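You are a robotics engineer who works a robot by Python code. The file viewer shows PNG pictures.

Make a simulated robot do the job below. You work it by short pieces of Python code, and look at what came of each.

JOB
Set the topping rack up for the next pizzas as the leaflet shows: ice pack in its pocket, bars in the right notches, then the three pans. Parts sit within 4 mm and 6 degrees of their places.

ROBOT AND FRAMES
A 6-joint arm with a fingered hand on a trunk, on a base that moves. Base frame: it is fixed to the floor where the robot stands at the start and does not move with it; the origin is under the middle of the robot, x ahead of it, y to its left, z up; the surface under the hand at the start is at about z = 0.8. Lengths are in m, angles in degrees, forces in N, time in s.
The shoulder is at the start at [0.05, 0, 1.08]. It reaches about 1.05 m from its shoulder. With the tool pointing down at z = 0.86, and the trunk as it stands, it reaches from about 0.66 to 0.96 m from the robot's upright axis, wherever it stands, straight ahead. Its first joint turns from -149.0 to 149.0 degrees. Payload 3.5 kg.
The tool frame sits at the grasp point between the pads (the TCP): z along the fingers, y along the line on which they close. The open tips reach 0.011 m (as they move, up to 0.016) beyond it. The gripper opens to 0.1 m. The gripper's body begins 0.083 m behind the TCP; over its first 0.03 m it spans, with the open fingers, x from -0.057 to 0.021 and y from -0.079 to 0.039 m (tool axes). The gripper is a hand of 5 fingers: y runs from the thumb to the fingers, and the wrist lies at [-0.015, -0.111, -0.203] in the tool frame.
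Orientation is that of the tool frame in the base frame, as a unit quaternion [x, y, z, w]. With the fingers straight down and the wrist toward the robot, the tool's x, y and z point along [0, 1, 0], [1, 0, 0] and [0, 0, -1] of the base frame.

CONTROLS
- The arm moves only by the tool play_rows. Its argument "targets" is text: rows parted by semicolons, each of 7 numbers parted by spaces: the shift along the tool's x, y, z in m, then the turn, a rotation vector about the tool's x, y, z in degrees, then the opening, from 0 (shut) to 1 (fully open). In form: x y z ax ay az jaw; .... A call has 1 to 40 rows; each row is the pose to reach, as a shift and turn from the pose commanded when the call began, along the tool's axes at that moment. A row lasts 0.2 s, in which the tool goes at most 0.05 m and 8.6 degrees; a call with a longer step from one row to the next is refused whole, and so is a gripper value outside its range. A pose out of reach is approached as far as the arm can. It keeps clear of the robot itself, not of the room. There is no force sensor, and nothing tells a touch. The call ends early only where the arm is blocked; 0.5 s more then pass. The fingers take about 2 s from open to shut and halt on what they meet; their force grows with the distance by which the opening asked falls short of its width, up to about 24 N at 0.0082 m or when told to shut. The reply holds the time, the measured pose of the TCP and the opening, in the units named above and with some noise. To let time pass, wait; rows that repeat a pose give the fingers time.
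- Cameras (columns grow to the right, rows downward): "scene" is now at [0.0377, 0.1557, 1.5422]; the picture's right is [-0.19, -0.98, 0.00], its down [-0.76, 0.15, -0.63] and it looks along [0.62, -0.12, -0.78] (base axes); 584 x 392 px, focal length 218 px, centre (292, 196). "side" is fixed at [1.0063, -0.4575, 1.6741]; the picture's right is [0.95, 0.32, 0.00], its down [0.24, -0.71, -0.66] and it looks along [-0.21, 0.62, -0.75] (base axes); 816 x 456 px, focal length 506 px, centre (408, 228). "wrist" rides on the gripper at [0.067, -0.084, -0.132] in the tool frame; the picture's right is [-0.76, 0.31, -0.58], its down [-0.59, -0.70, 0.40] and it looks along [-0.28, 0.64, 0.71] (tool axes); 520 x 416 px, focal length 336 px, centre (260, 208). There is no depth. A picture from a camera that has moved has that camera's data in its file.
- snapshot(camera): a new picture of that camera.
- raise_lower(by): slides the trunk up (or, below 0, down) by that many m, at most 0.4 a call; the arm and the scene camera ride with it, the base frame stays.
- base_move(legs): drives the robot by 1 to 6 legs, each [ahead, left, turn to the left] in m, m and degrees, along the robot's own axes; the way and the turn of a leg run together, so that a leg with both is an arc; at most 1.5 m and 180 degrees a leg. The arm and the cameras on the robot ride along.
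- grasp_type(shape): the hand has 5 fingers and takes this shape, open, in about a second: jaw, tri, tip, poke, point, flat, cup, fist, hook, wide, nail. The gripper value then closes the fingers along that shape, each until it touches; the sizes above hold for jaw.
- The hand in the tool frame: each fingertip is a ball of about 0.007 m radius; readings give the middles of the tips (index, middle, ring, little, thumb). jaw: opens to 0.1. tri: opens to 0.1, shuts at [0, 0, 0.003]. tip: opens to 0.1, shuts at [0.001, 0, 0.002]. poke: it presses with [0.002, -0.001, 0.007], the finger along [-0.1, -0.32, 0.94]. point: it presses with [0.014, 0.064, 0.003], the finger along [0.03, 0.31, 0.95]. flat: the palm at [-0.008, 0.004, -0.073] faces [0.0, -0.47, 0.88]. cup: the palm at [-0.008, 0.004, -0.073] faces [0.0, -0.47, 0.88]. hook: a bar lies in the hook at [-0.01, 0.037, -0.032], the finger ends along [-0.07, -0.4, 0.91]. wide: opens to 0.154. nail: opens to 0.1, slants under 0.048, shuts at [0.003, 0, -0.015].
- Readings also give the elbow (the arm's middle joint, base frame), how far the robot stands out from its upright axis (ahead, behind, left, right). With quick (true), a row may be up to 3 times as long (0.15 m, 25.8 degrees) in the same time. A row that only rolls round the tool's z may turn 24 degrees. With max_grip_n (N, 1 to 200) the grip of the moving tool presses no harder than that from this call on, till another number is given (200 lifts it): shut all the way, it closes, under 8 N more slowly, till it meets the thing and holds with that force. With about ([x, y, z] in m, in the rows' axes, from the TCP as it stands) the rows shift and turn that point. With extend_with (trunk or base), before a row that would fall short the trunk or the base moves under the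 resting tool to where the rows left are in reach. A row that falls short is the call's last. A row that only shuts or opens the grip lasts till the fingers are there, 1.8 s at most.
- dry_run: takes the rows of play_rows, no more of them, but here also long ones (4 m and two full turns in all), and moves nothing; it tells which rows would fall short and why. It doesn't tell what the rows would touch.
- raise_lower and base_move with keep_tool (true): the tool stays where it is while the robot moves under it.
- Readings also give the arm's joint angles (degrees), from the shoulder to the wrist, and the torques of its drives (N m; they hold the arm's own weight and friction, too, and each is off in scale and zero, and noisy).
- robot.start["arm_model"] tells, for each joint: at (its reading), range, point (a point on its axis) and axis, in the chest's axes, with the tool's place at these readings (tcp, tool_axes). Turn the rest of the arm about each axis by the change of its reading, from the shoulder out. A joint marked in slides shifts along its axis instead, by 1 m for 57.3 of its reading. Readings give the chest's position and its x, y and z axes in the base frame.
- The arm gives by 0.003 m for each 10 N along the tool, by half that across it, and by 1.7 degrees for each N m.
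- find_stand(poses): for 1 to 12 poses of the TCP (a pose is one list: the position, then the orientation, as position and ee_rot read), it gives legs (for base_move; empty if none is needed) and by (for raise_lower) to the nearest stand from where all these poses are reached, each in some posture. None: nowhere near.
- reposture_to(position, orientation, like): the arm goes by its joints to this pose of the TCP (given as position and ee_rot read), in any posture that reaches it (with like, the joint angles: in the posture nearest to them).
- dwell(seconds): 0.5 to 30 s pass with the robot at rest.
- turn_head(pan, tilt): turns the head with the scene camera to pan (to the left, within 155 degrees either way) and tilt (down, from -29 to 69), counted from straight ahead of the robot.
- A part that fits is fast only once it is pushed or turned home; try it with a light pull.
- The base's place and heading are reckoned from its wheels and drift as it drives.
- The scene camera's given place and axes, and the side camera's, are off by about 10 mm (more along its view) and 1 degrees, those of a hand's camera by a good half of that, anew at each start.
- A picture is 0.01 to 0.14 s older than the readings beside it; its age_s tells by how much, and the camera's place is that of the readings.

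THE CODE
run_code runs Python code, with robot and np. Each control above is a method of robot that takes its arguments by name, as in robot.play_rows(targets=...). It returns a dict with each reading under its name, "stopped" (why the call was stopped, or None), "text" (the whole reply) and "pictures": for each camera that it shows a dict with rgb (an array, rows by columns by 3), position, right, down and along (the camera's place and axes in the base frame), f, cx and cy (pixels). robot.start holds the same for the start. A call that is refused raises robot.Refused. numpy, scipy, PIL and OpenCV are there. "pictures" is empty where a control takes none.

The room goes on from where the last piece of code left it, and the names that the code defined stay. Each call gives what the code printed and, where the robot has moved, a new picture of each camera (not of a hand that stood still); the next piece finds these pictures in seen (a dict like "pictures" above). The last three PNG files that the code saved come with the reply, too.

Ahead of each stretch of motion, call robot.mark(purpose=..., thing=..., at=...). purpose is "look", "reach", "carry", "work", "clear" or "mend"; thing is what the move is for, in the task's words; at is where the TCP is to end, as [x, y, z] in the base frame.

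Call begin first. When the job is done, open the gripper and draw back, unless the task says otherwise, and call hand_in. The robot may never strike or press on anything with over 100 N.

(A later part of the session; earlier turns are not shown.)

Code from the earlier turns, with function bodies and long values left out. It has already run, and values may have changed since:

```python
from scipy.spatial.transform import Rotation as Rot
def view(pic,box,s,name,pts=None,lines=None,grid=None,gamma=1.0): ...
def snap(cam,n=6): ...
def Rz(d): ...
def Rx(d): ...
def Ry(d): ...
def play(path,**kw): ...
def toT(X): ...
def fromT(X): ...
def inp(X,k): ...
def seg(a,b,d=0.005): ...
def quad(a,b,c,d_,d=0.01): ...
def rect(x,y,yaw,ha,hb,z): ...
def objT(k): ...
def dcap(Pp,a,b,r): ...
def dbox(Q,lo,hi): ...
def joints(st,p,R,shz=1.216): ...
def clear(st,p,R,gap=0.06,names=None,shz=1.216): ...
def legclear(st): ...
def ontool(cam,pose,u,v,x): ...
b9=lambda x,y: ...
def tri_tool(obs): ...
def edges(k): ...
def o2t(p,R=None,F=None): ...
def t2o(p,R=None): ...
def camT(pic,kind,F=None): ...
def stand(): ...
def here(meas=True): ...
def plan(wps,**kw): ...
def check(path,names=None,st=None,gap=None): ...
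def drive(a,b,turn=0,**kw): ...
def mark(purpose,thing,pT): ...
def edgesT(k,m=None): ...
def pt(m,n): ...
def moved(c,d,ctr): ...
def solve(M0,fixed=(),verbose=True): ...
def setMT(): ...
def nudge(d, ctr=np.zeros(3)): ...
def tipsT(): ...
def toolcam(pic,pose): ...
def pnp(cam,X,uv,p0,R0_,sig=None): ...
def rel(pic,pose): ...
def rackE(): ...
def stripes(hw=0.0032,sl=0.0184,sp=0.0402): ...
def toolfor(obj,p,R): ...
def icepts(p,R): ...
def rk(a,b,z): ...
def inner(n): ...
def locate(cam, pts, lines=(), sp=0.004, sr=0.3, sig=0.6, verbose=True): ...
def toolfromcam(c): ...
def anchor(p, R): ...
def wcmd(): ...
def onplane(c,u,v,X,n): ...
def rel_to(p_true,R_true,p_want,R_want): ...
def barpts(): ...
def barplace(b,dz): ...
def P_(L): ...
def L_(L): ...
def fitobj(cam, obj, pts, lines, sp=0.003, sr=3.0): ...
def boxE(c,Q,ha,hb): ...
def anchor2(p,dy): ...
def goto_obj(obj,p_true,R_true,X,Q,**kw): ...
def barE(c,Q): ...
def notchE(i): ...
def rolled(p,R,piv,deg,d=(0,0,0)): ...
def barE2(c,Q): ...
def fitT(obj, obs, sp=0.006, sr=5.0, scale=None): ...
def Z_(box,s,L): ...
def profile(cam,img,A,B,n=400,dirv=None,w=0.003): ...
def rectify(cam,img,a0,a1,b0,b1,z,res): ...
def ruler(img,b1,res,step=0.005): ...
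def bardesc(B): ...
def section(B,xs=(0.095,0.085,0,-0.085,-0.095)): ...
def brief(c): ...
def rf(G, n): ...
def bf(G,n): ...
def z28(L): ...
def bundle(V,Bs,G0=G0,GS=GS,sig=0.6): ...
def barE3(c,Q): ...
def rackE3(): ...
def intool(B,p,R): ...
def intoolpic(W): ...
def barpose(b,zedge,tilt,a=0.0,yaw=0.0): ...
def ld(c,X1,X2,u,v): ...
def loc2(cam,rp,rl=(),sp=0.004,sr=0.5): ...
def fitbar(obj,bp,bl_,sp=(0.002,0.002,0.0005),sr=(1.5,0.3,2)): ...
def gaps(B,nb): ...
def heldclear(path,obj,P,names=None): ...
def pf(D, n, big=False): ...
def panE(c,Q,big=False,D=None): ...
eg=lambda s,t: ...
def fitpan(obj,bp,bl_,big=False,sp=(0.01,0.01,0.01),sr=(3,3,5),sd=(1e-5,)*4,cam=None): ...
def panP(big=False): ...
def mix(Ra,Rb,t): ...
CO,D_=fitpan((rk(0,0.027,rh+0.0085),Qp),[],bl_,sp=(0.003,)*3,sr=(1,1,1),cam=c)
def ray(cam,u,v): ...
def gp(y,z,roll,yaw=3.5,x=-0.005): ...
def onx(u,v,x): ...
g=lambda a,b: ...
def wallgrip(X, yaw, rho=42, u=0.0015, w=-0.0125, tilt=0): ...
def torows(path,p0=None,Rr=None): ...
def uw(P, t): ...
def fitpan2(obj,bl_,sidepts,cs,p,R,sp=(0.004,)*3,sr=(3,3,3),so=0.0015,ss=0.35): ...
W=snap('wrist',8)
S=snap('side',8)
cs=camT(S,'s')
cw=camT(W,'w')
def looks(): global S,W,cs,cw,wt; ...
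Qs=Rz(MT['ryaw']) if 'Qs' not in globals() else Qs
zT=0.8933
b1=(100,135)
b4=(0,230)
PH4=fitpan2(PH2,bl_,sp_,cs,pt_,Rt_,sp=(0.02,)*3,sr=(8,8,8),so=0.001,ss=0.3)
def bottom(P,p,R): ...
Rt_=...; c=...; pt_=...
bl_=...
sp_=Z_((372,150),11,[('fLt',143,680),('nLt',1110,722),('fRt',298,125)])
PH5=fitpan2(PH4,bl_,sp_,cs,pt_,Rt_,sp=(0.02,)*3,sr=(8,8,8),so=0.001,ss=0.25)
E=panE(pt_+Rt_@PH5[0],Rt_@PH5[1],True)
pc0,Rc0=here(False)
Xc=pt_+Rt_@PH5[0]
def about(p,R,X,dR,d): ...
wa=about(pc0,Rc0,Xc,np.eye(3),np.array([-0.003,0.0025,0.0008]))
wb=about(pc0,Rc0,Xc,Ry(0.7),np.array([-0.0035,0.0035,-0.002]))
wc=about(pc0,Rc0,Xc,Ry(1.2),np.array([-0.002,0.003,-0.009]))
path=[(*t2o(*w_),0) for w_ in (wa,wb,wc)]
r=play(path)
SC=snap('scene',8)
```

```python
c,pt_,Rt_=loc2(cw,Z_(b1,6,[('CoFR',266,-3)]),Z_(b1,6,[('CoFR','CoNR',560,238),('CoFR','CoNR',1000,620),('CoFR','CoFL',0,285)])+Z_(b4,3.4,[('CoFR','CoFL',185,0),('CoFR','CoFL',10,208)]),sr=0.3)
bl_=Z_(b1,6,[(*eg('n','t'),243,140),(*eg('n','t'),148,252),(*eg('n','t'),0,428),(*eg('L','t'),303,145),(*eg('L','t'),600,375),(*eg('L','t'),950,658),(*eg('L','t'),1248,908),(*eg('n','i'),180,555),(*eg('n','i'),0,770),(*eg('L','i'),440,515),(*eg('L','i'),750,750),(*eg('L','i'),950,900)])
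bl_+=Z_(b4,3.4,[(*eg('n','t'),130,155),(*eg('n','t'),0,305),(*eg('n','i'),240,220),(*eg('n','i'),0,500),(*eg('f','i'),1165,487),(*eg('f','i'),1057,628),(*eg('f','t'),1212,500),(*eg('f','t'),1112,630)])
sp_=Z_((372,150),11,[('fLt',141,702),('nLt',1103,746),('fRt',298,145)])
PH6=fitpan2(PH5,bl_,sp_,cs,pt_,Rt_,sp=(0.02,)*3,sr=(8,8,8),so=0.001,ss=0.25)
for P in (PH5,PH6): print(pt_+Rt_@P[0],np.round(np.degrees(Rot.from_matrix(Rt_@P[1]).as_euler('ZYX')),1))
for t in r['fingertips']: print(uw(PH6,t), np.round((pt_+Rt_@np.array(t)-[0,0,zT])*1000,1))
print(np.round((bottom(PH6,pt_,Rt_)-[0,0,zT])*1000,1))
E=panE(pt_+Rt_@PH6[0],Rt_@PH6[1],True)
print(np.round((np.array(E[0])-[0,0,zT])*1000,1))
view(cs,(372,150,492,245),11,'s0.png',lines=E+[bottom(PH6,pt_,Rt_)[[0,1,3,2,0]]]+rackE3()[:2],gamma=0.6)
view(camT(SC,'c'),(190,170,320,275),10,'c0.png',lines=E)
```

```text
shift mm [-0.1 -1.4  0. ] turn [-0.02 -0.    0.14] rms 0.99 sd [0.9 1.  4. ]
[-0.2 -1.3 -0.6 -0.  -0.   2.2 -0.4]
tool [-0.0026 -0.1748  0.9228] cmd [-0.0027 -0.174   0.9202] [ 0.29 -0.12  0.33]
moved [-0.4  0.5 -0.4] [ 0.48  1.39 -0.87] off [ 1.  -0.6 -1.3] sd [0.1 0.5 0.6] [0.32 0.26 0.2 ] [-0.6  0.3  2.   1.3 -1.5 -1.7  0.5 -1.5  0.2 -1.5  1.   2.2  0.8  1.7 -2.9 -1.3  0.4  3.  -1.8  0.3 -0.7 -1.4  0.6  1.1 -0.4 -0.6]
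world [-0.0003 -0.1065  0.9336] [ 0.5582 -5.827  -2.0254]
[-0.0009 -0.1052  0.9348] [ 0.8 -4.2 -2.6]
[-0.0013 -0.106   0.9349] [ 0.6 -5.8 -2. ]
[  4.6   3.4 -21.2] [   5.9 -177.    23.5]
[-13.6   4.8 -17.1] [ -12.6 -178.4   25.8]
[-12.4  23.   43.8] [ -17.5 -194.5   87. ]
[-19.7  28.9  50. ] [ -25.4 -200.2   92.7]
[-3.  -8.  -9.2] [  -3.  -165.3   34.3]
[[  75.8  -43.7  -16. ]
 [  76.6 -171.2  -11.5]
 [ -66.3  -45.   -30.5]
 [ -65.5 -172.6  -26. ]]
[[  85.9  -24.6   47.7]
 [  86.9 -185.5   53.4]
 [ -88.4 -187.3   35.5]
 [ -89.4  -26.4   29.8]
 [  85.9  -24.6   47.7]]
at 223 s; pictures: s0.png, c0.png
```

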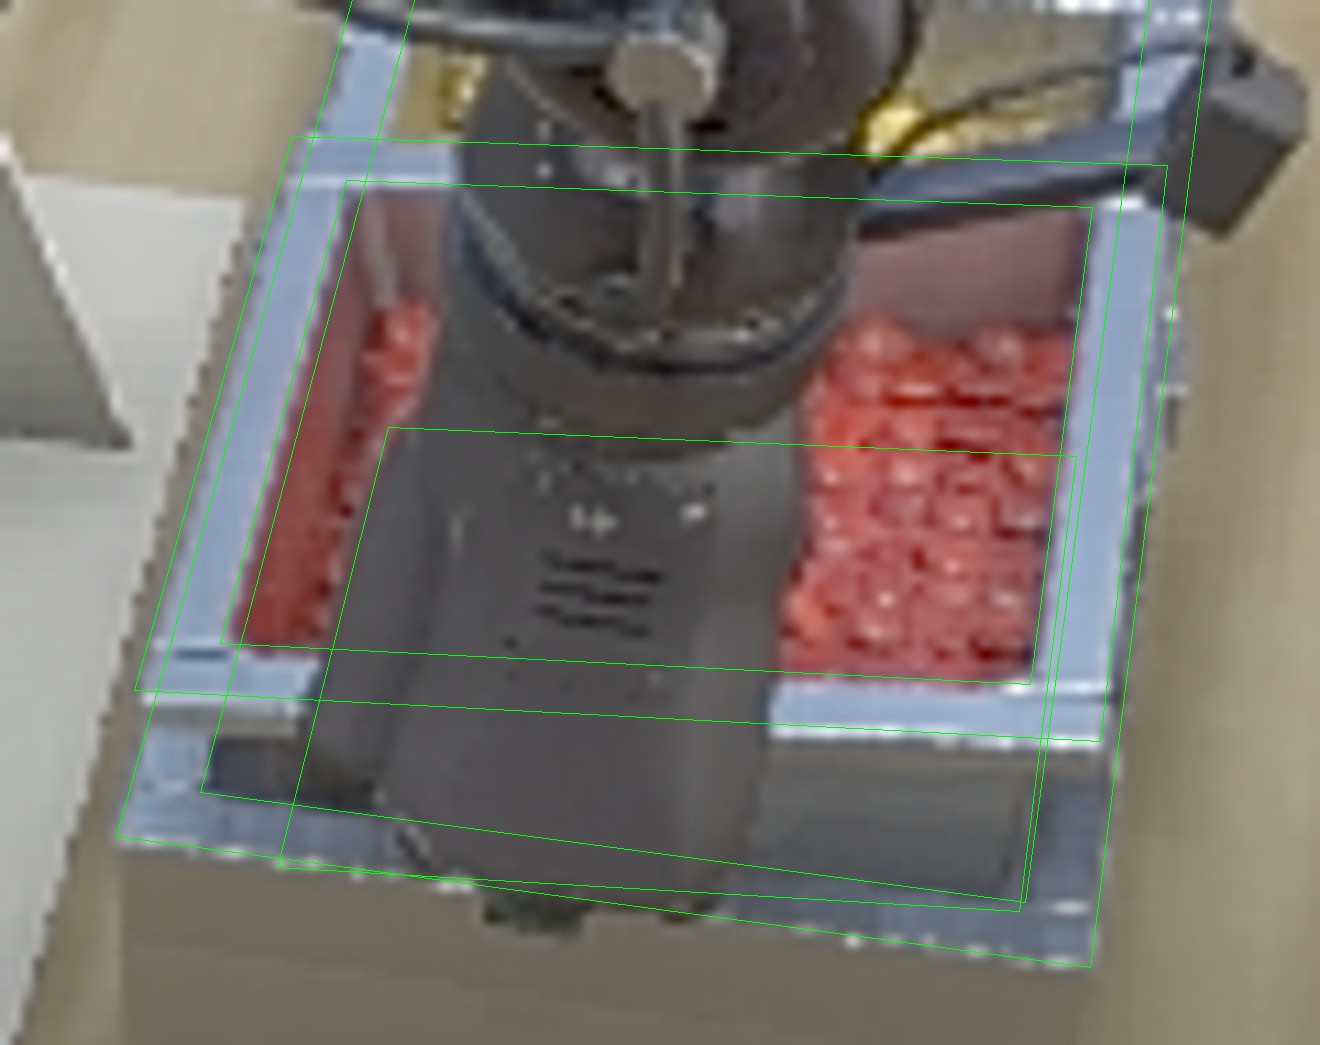

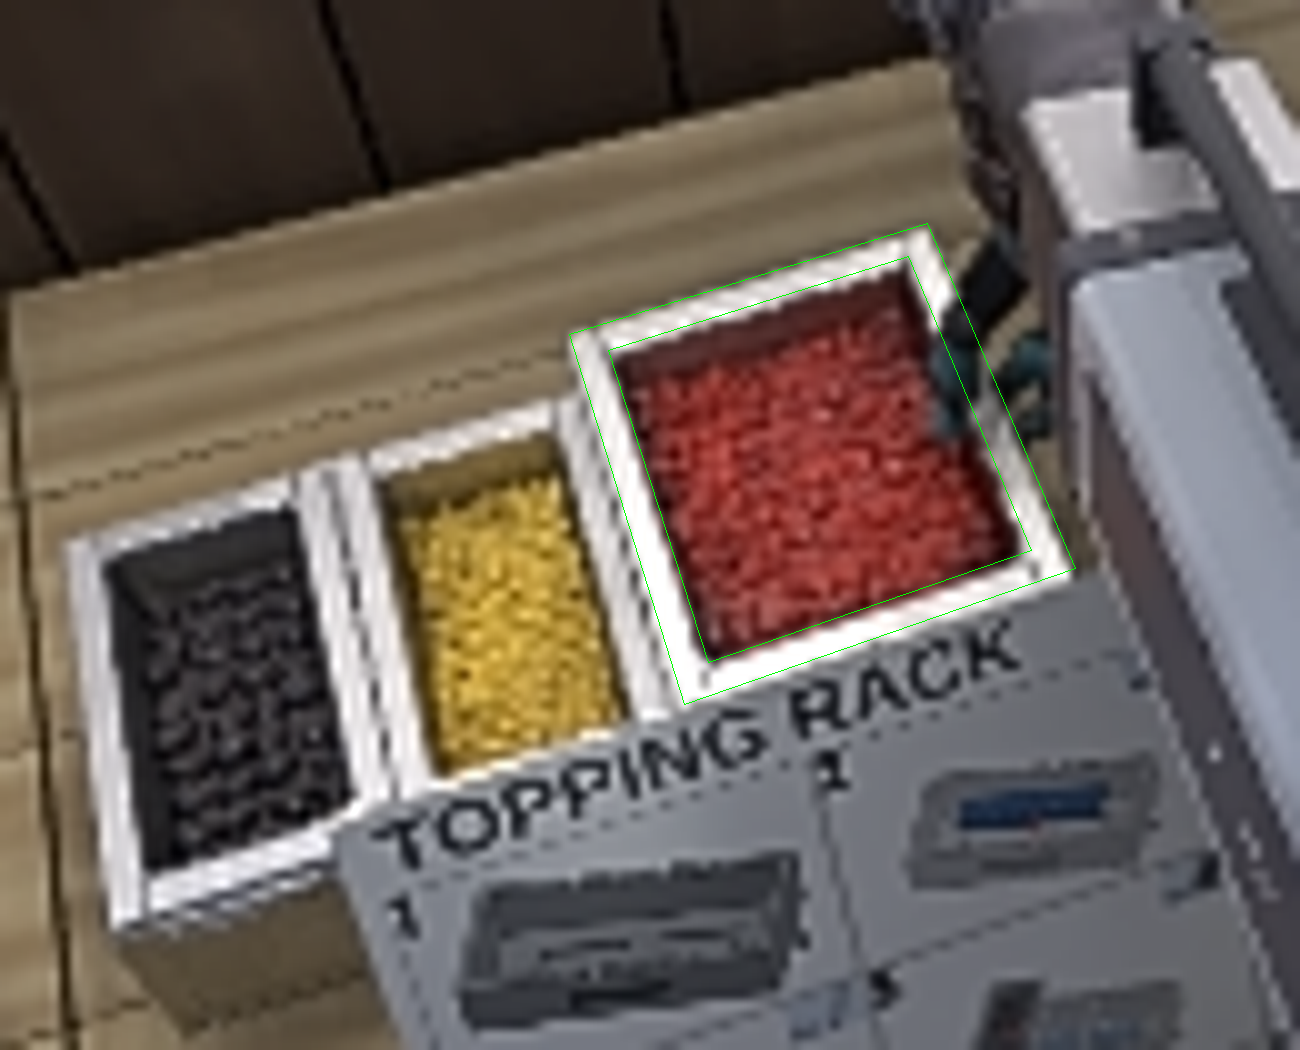

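```python
Xm=np.array([-0.0003,-0.1075,zT+0.032]);Qm=Qs@Rz(-0.2)@Ry(-2.0)@Rx(-4.0)
Xe=np.array([0.0,-0.1083,zT+0.0225]);Qe=Qs@Rz(-0.4)@Ry(0.3)@Rx(-6.2)
pm_,Rm_=goto_obj(PH6,pt_,Rt_,Xm,Qm)
pe_,Re_=goto_obj(PH6,pt_,Rt_,Xe,Qe)
pc0,Rc0=here(False)
for p_,R_ in ((pm_,Rm_),(pe_,Re_)):
    pp=pt_+p_-pc0;RR=R_@Rc0.T@Rt_
    print(np.round((bottom(PH6,pp,RR)-[0,0,zT])*1000).tolist())
    print(np.round((np.array(panE(pp+RR@PH6[0],RR@PH6[1],True)[0][:4])-[0,0,zT])*1000).tolist())
    print([np.round((pp+RR@np.array(t)-[0,0,zT])*1000,1).tolist() for t in r['fingertips']])
path=plan([(pm_,Rm_,0),(pe_,Re_,0)],v=0.008,w=2.6,rnd=0.004)
check(path,gap=0.01)
print(robot.dry_run(targets=torows(path))['text'])
```

```text
[[74.0, -49.0, -33.0], [73.0, -176.0, -24.0], [-69.0, -48.0, -38.0], [-70.0, -175.0, -29.0]]
[[88.0, -28.0, 29.0], [87.0, -188.0, 41.0], [-89.0, -187.0, 35.0], [-88.0, -27.0, 23.0]]
[[4.5, -179.2, 15.9], [-13.9, -180.3, 19.5], [-14.9, -194.1, 81.5], [-22.4, -199.5, 87.9], [-3.4, -167.0, 26.9]]
[[72.0, -52.0, -47.0], [71.0, -179.0, -34.0], [-71.0, -51.0, -47.0], [-72.0, -178.0, -33.0]]
[[89.0, -29.0, 13.0], [87.0, -189.0, 31.0], [-89.0, -188.0, 32.0], [-87.0, -28.0, 14.0]]
[[3.9, -180.6, 9.0], [-14.3, -181.4, 13.3], [-12.9, -192.9, 75.8], [-20.1, -198.0, 82.7], [-3.5, -167.9, 19.8]]
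rows 5 L 0.537 0.557 j6 91 95 j7 83 86 {'leaf': (46, 'boom', 4), 'rack': (0, 'fing', 4)}
every row is in reach
fingertips at the last pose, as now bent (base frame): [[0.823, 0.206, 0.902], [0.804, 0.203, 0.906], [0.808, 0.192, 0.969], [0.802, 0.185, 0.975], [0.814, 0.217, 0.912]]
at 223 s; pictures: scene, wrist, side
```

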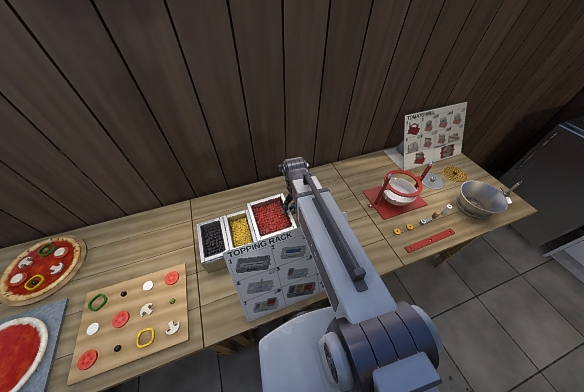

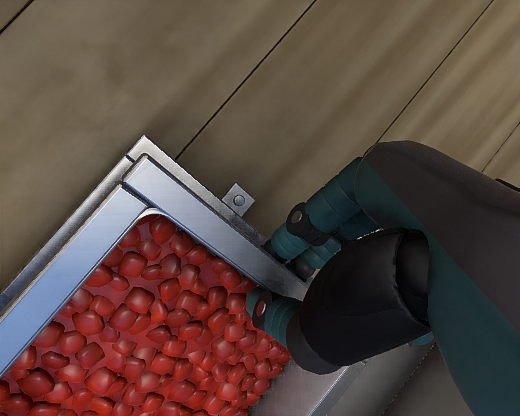

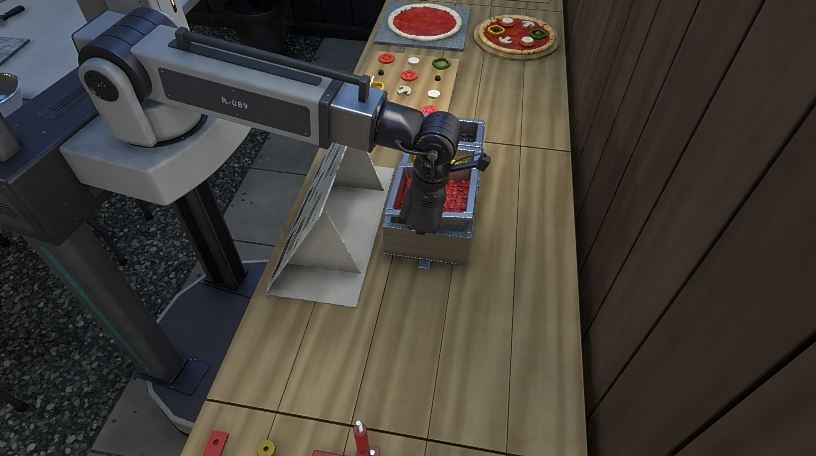

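```python
mark('carry','red pan',pe_)
r=play(path)
print(r['time'],r['fingertips'],r['joint torques'],r['finger_gap'])
looks();SC=snap('scene',8)
view(W,(60,110,320,315),5,'w1.png')
view(W,(0,230,400,416),3.4,'w2.png')
view(S,(372,150,492,245),11,'s0.png',gamma=0.6)
```

```text
err mm [-0.5 -0.6  3.1] deg [ 0.12 -0.21 -0.17]
224.1 [[0.009, 0.0051, 0.0023], [-0.0097, 0.0054, 0.0021], [-0.0231, -0.019, -0.055], [-0.0319, -0.0177, -0.0619], [-0.0013, -0.0109, 0.0017]] [0.24, 16.43, 0.7, -3.82, 0.19, -0.32, 0.08] 0.0006
at 224 s; pictures: scene, wrist, side, w1.png, w2.png, s0.png
```

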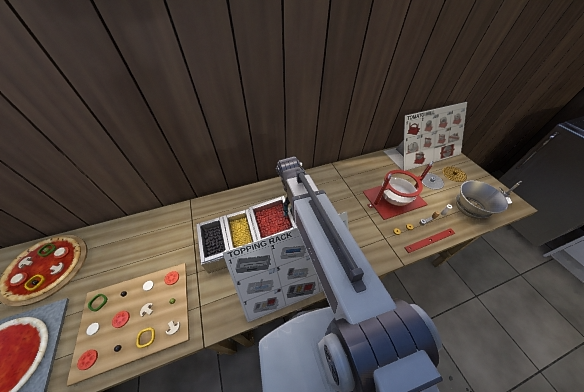

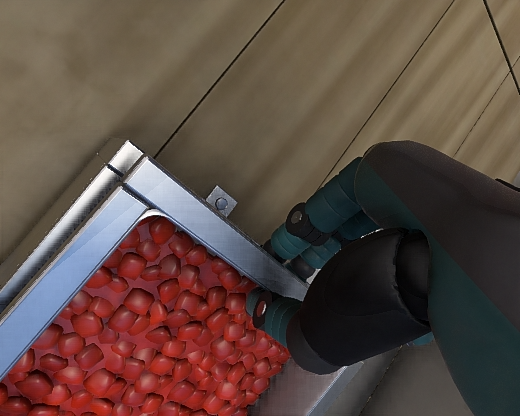

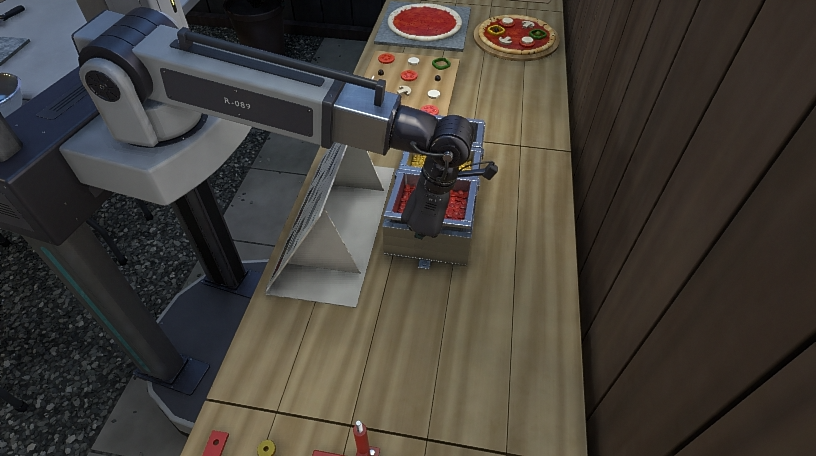

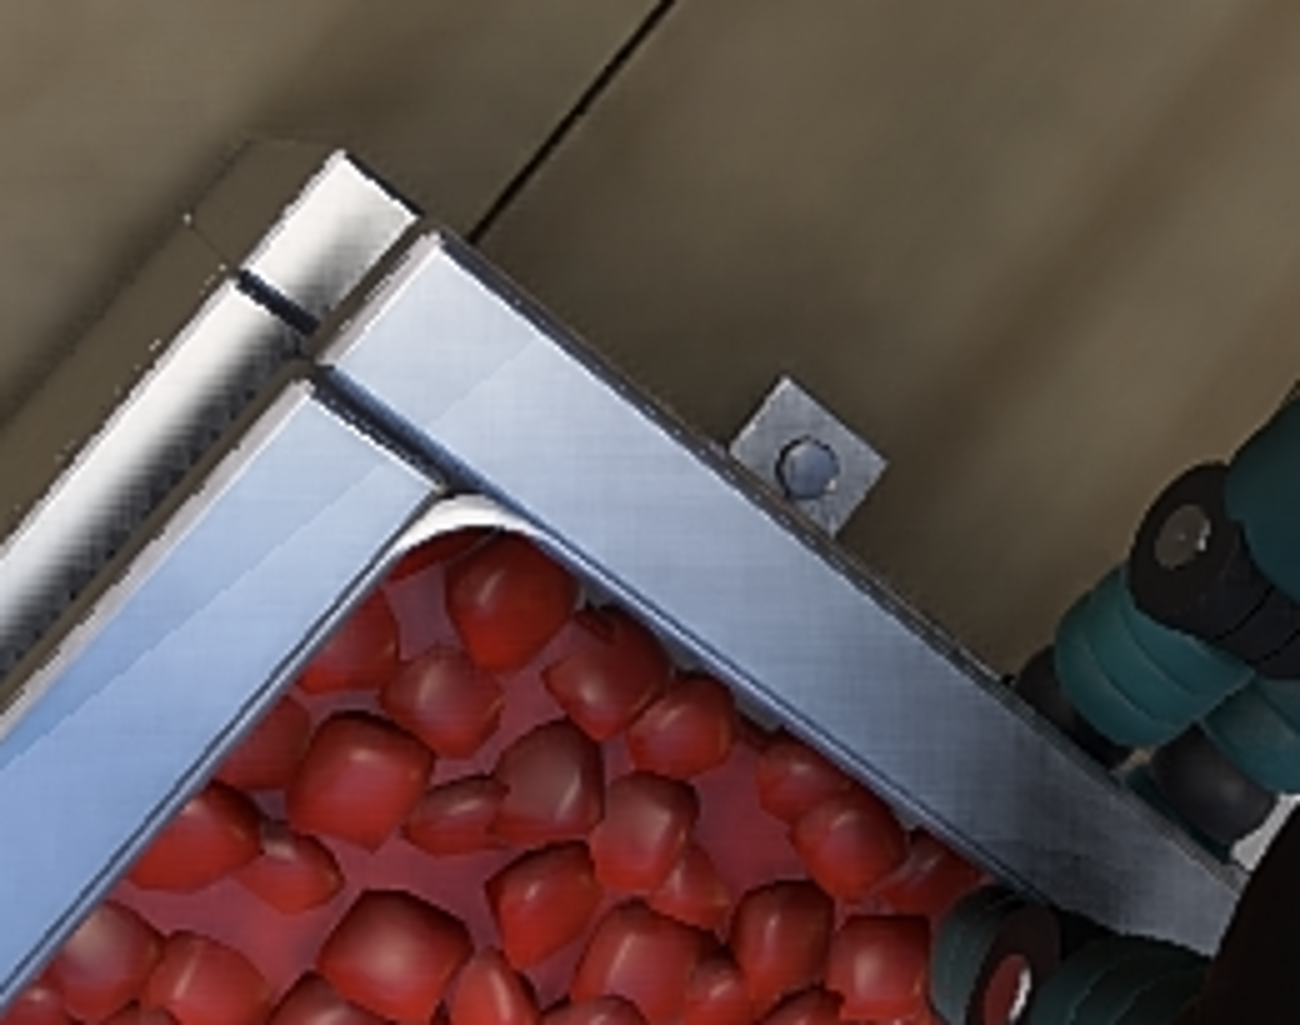

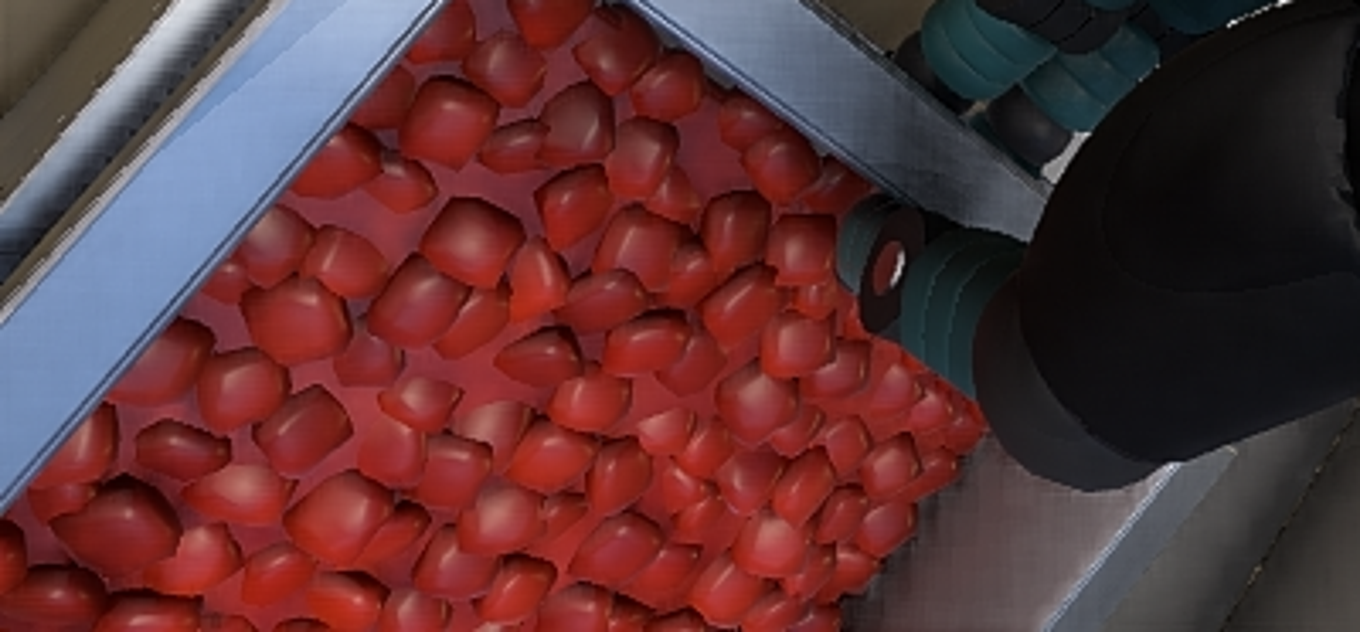

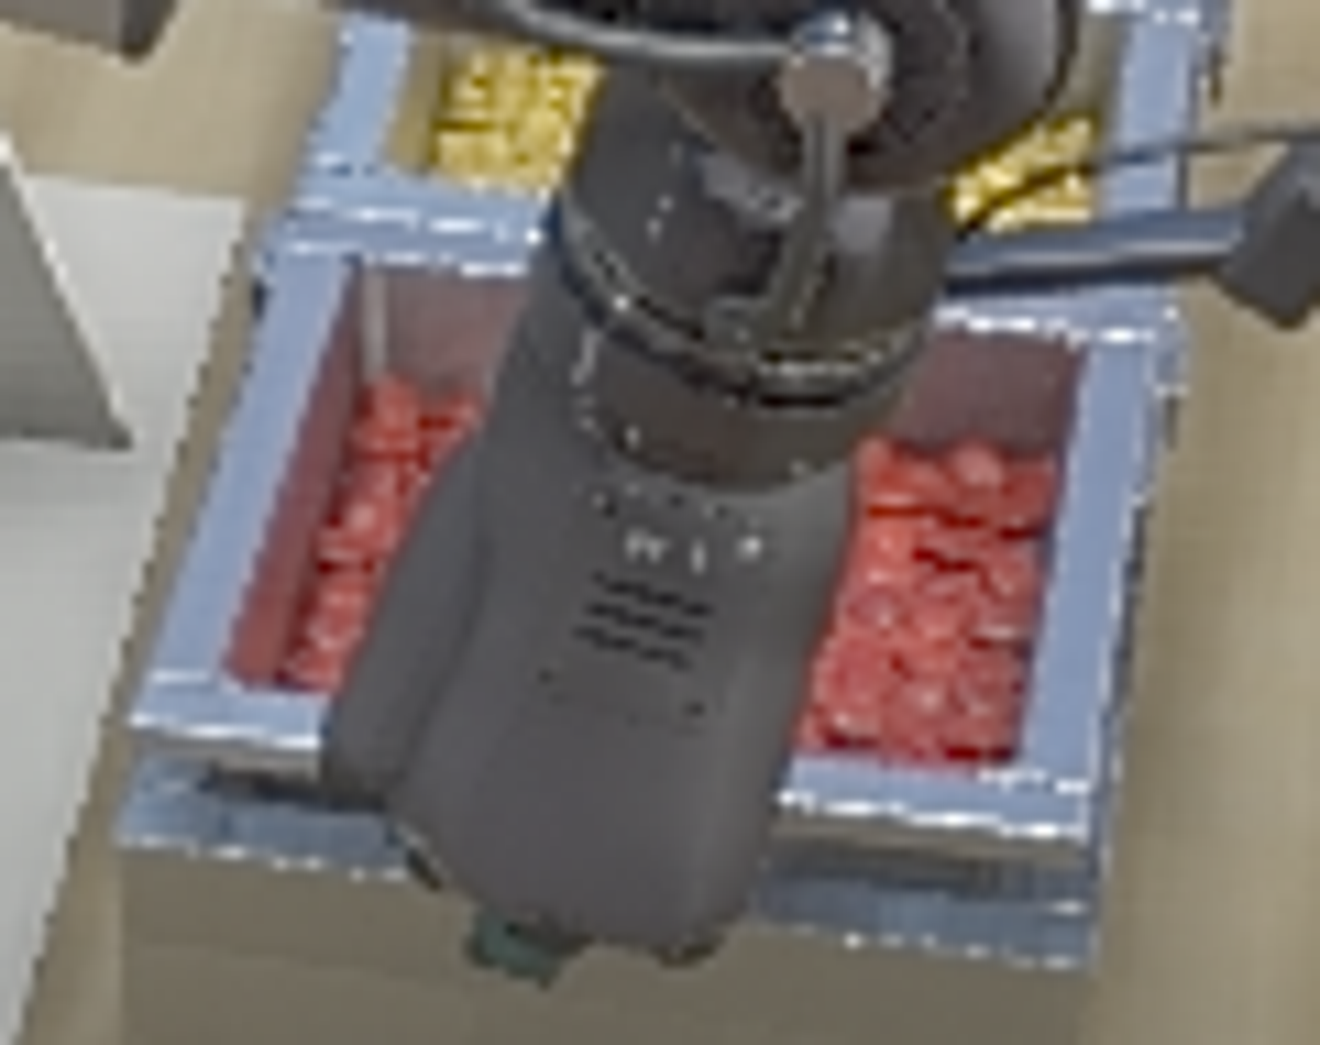

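```python
b5=(60,110)
c,pt_,Rt_=loc2(cw,Z_(b5,5,[('CoFR',338,146)]),Z_(b5,5,[('CoFR','CoNR',415,207),('CoFR','CoFL',0,548),('CoFR','CoFL',200,312)])+Z_(b4,3.4,[('CoFR','CoFL',152,0),('CoFR','CoFL',0,205)]),sr=0.3)
bl_=Z_(b5,5,[(*eg('n','t'),408,243),(*eg('n','t'),322,343),(*eg('n','t'),0,715),(*eg('L','t'),455,238),(*eg('L','t'),730,452),(*eg('L','t'),1000,675),(*eg('L','t'),1245,885),(*eg('n','i'),330,622),(*eg('n','i'),0,1005),(*eg('L','i'),600,578),(*eg('L','i'),820,745),(*eg('L','i'),1000,875)])
bl_+=Z_(b4,3.4,[(*eg('n','t'),130,160),(*eg('n','t'),0,312),(*eg('n','i'),240,228),(*eg('n','i'),0,510),(*eg('f','i'),1155,487),(*eg('f','i'),1047,628),(*eg('f','t'),1205,495),(*eg('f','t'),1102,630)])
sp_=Z_((372,150),11,[('fLt',131,718),('nLt',1090,833)])
PH7=fitpan2(PH6,bl_,sp_,cs,pt_,Rt_,sp=(0.02,)*3,sr=(8,8,8),so=0.001,ss=0.25)
for P in (PH6,PH7): print(pt_+Rt_@P[0],np.round(np.degrees(Rot.from_matrix(Rt_@P[1]).as_euler('ZYX')),1))
for t in r['fingertips']: print(uw(PH7,t), np.round((pt_+Rt_@np.array(t)-[0,0,zT])*1000,1))
print(np.round((bottom(PH7,pt_,Rt_)-[0,0,zT])*1000,1))
E=panE(pt_+Rt_@PH7[0],Rt_@PH7[1],True)
print(np.round((np.array(E[0])-[0,0,zT])*1000,1))
view(cs,(372,150,492,245),11,'s0.png',lines=E+panE(*CO)[:1],gamma=0.6)
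view(camT(SC,'c'),(190,170,320,275),10,'c0.png',gamma=1.6)
```

```text
shift mm [-0.3 -1.8  0.2] turn [-0.01  0.    0.15] rms 1.74 sd [0.9 0.9 4. ]
[-0.1 -0.1 -0.  -0.4 -0.4  4.6 -0.3]
tool [-0.0046 -0.1787  0.9105] cmd [-0.0039 -0.177   0.9065] [-0.08 -0.17  0.12]
moved [-0.1 -0.8 -1.3] [ 1.27  1.03 -0.99] off [ 0.6 -0.3 -0.3] sd [0.1 0.5 0.6] [0.56 0.25 0.18] [-0.3  0.3  1.8  0.7 -2.7 -2.   1.  -1.  -0.7 -0.5  1.6  1.2  0.8  2.4 -2.9 -1.2  0.6  1.3 -0.8 -0.2  0.1 -1.4 -0.3  1. ]
world [ 0.0003 -0.1095  0.918 ] [-0.7156 -1.1349 -5.2528]
[-0.0006 -0.1091  0.9168] [-0.7  0.2 -6.6]
[-0.0003 -0.1092  0.9183] [-0.7 -1.1 -5.3]
[  4.    3.6 -21.2] [   3.1 -181.5   10.5]
[-14.1   5.  -16.6] [ -15.1 -182.3   14.8]
[-11.4  21.8  44.6] [ -13.8 -193.3   77.4]
[-18.4  27.5  51.2] [ -21.1 -198.4   84.3]
[-4.1 -8.  -8.5] [  -5.1 -168.7   21.9]
[[  73.2  -52.3  -42.1]
 [  71.3 -179.4  -30.4]
 [ -69.6  -50.5  -44.9]
 [ -71.4 -177.6  -33.2]]
[[  88.9  -30.1   19.4]
 [  86.6 -190.4   34.1]
 [ -89.5 -188.2   30.7]
 [ -87.2  -27.9   15.9]
 [  88.9  -30.1   19.4]]
at 224 s; pictures: s0.png, c0.png
```

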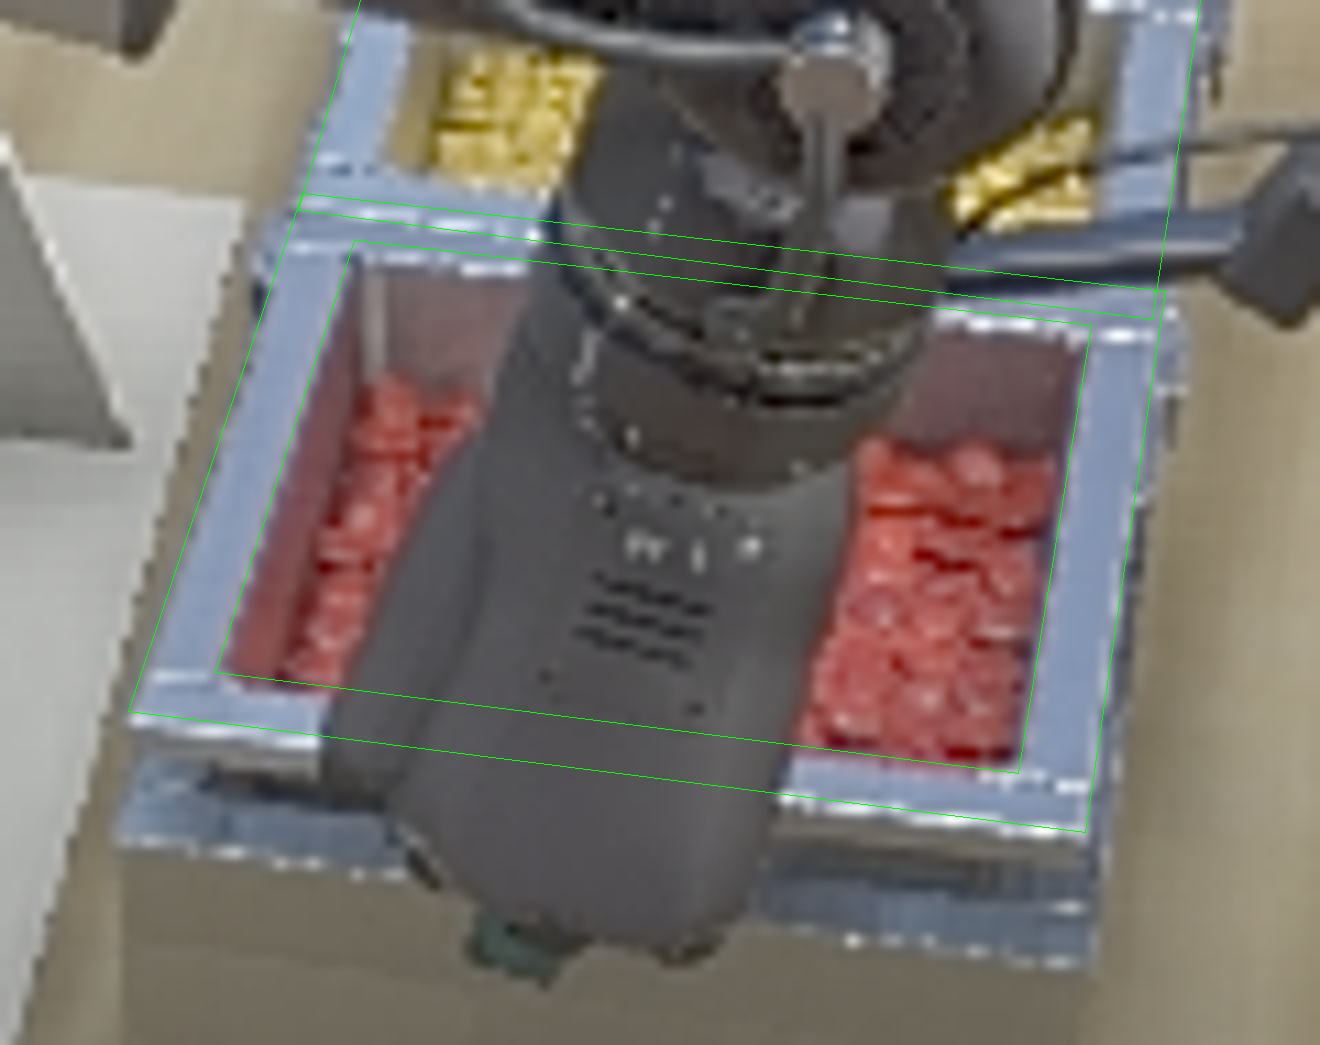

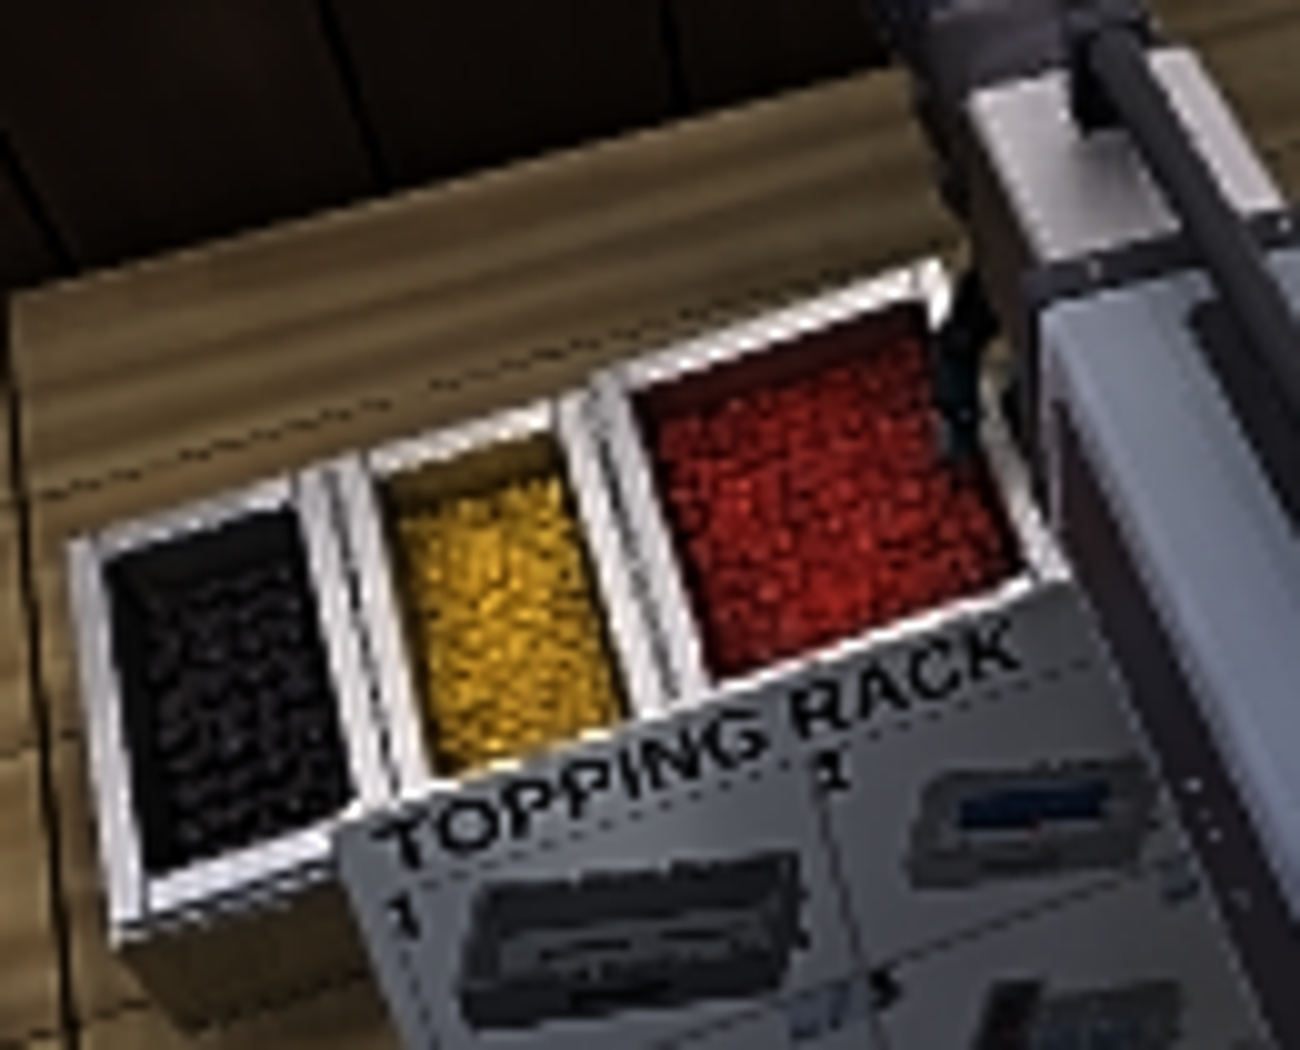

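```python
pc0,Rc0=here(False)
print(Rc0)
piv=np.array([0,-0.179,zT-0.032])
p0_,R0_=about(pc0,Rc0,piv,Rx(-1.2),np.array([0,0.0,-0.0025]))
pp=pt_+p0_-pc0;RR=R0_@Rc0.T@Rt_
print(np.round((np.array(panE(pp+RR@PH7[0],RR@PH7[1],True)[0][:4])-[0,0,zT])*1000,1).tolist())
rows=[((pc0+p0_)/2,mix(Rc0,R0_,0.5),0),(p0_,R0_,0)]
yv=R0_[:,1]
for k,g in enumerate([5,10,15,20,25,30,36,43]):
    d=(g-2)/2*0.001
    rows.append((p0_+np.array([0,-0.0065*(k+1)/8,-yv[2]*d]),R0_,g/100))
for p_,R_,j in rows:
    tips=np.array([[0.009,0.0051+max(0,j*0.1-0.002)/2,0.0023],[-0.001,-0.0109-max(0,j*0.1-0.002)/2,0.002]])
    print(j,np.round((pt_+p_-pc0+tips@(R_@Rc0.T@Rt_).T-[0,0,zT])*1000,1).tolist())
path1=[(*t2o(p_,R_),j) for p_,R_,j in rows]
pl_,Rl_,jl_=rows[-1]
pu1=pl_+np.array([0,-0.012,0.03]);pu2=np.array([-0.005,-0.225,1.04])
path2=plan([(pu1,Rl_,0.55),(pu2,Ry(-4)@Rx(6)@Rl_,0.9)],start=path1[-1],v=0.03,w=5,rnd=0.02)
check(path1+path2);print(len(path2))
print(robot.dry_run(targets=torows(path1+path2))['text'])
```

```text
[[ 0.972  -0.1129 -0.2061]
 [ 0.0191 -0.8362  0.5481]
 [-0.2342 -0.5367 -0.8106]]
[[88.9, -29.2, 13.8], [86.6, -189.1, 31.8], [-89.5, -187.0, 28.3], [-87.2, -27.0, 10.2]]
0 [[3.1, -181.1, 9.2], [-4.8, -168.0, 20.2]]
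0 [[3.1, -180.7, 8.0], [-4.8, -167.5, 18.9]]
0.05 [[2.9, -182.8, 8.0], [-4.7, -167.0, 20.4]]
0.1 [[2.7, -185.7, 8.0], [-4.4, -165.7, 23.0]]
0.15 [[2.4, -188.7, 8.0], [-4.1, -164.4, 25.6]]
0.2 [[2.1, -191.6, 8.0], [-3.8, -163.1, 28.2]]
0.25 [[1.8, -194.5, 8.0], [-3.6, -161.8, 30.8]]
0.3 [[1.6, -197.5, 8.0], [-3.3, -160.5, 33.4]]
0.36 [[1.2, -200.8, 8.0], [-3.0, -158.7, 36.5]]
0.43 [[0.8, -204.6, 8.0], [-2.6, -156.6, 40.1]]
rows 16 L 0.544 0.557 j6 95 105 j7 78 87 {'leaf': (45, 'boom', 1), 'rack': (-4, 'fing', 5)}
6
every row is in reach
fingertips at the last pose, as now bent (base frame): [[0.83, 0.159, 1.036], [0.811, 0.156, 1.038], [0.811, 0.138, 1.1], [0.805, 0.131, 1.105], [0.819, 0.169, 1.047]]
at 224 s; pictures: scene, wrist, side
```

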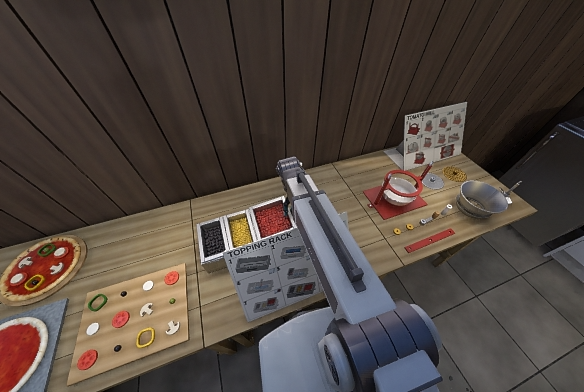

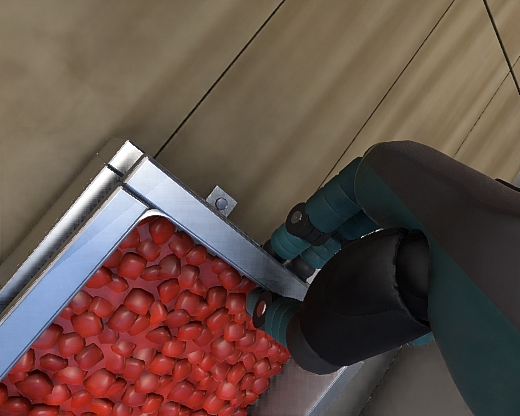

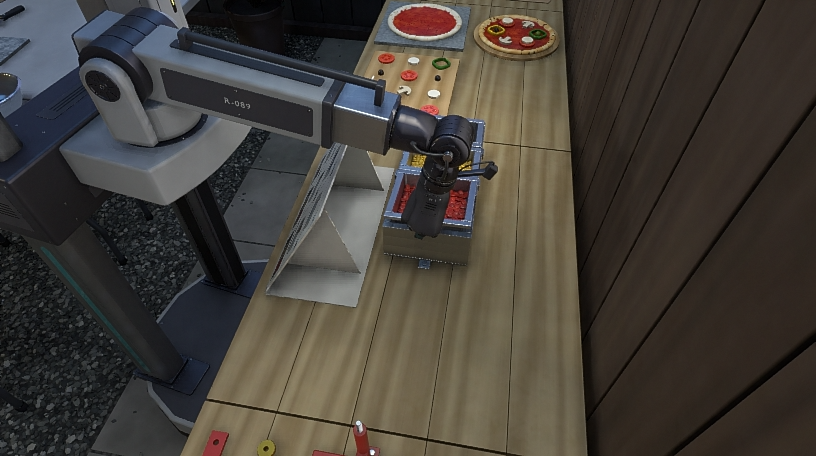

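```python
rows2=rows[:2]+[(p_+np.array([0,0,0.0008]),R_,j) for p_,R_,j in rows[2:]]
path1=[(*t2o(p_,R_),j) for p_,R_,j in rows2]
mark('carry','red pan',rows2[-1][0])
r=play(path1)
print(r['time'],r['fingertips'],r['joint torques'],r['finger_gap'])
looks();SC=snap('scene',8)
view(W,(0,90,420,416),3.2,'w1.png')
view(S,(372,150,492,255),10,'s0.png',gamma=0.6)
view(SC,(190,170,320,275),10,'c0.png',gamma=1.3)
```

```text
err mm [-0.6 -1.   1.9] deg [ 0.   -0.21 -0.15]
226.6 [[0.0092, 0.0287, 0.0038], [-0.009, 0.0288, 0.0045], [-0.0238, -0.0156, -0.0416], [-0.0336, -0.0155, -0.049], [-0.0006, -0.0286, 0.0032]] [0.44, 13.77, 0.17, -2.67, -0.06, -0.2, 0.06] 0.0416
at 227 s; pictures: scene, wrist, side, w1.png, s0.png, c0.png
```

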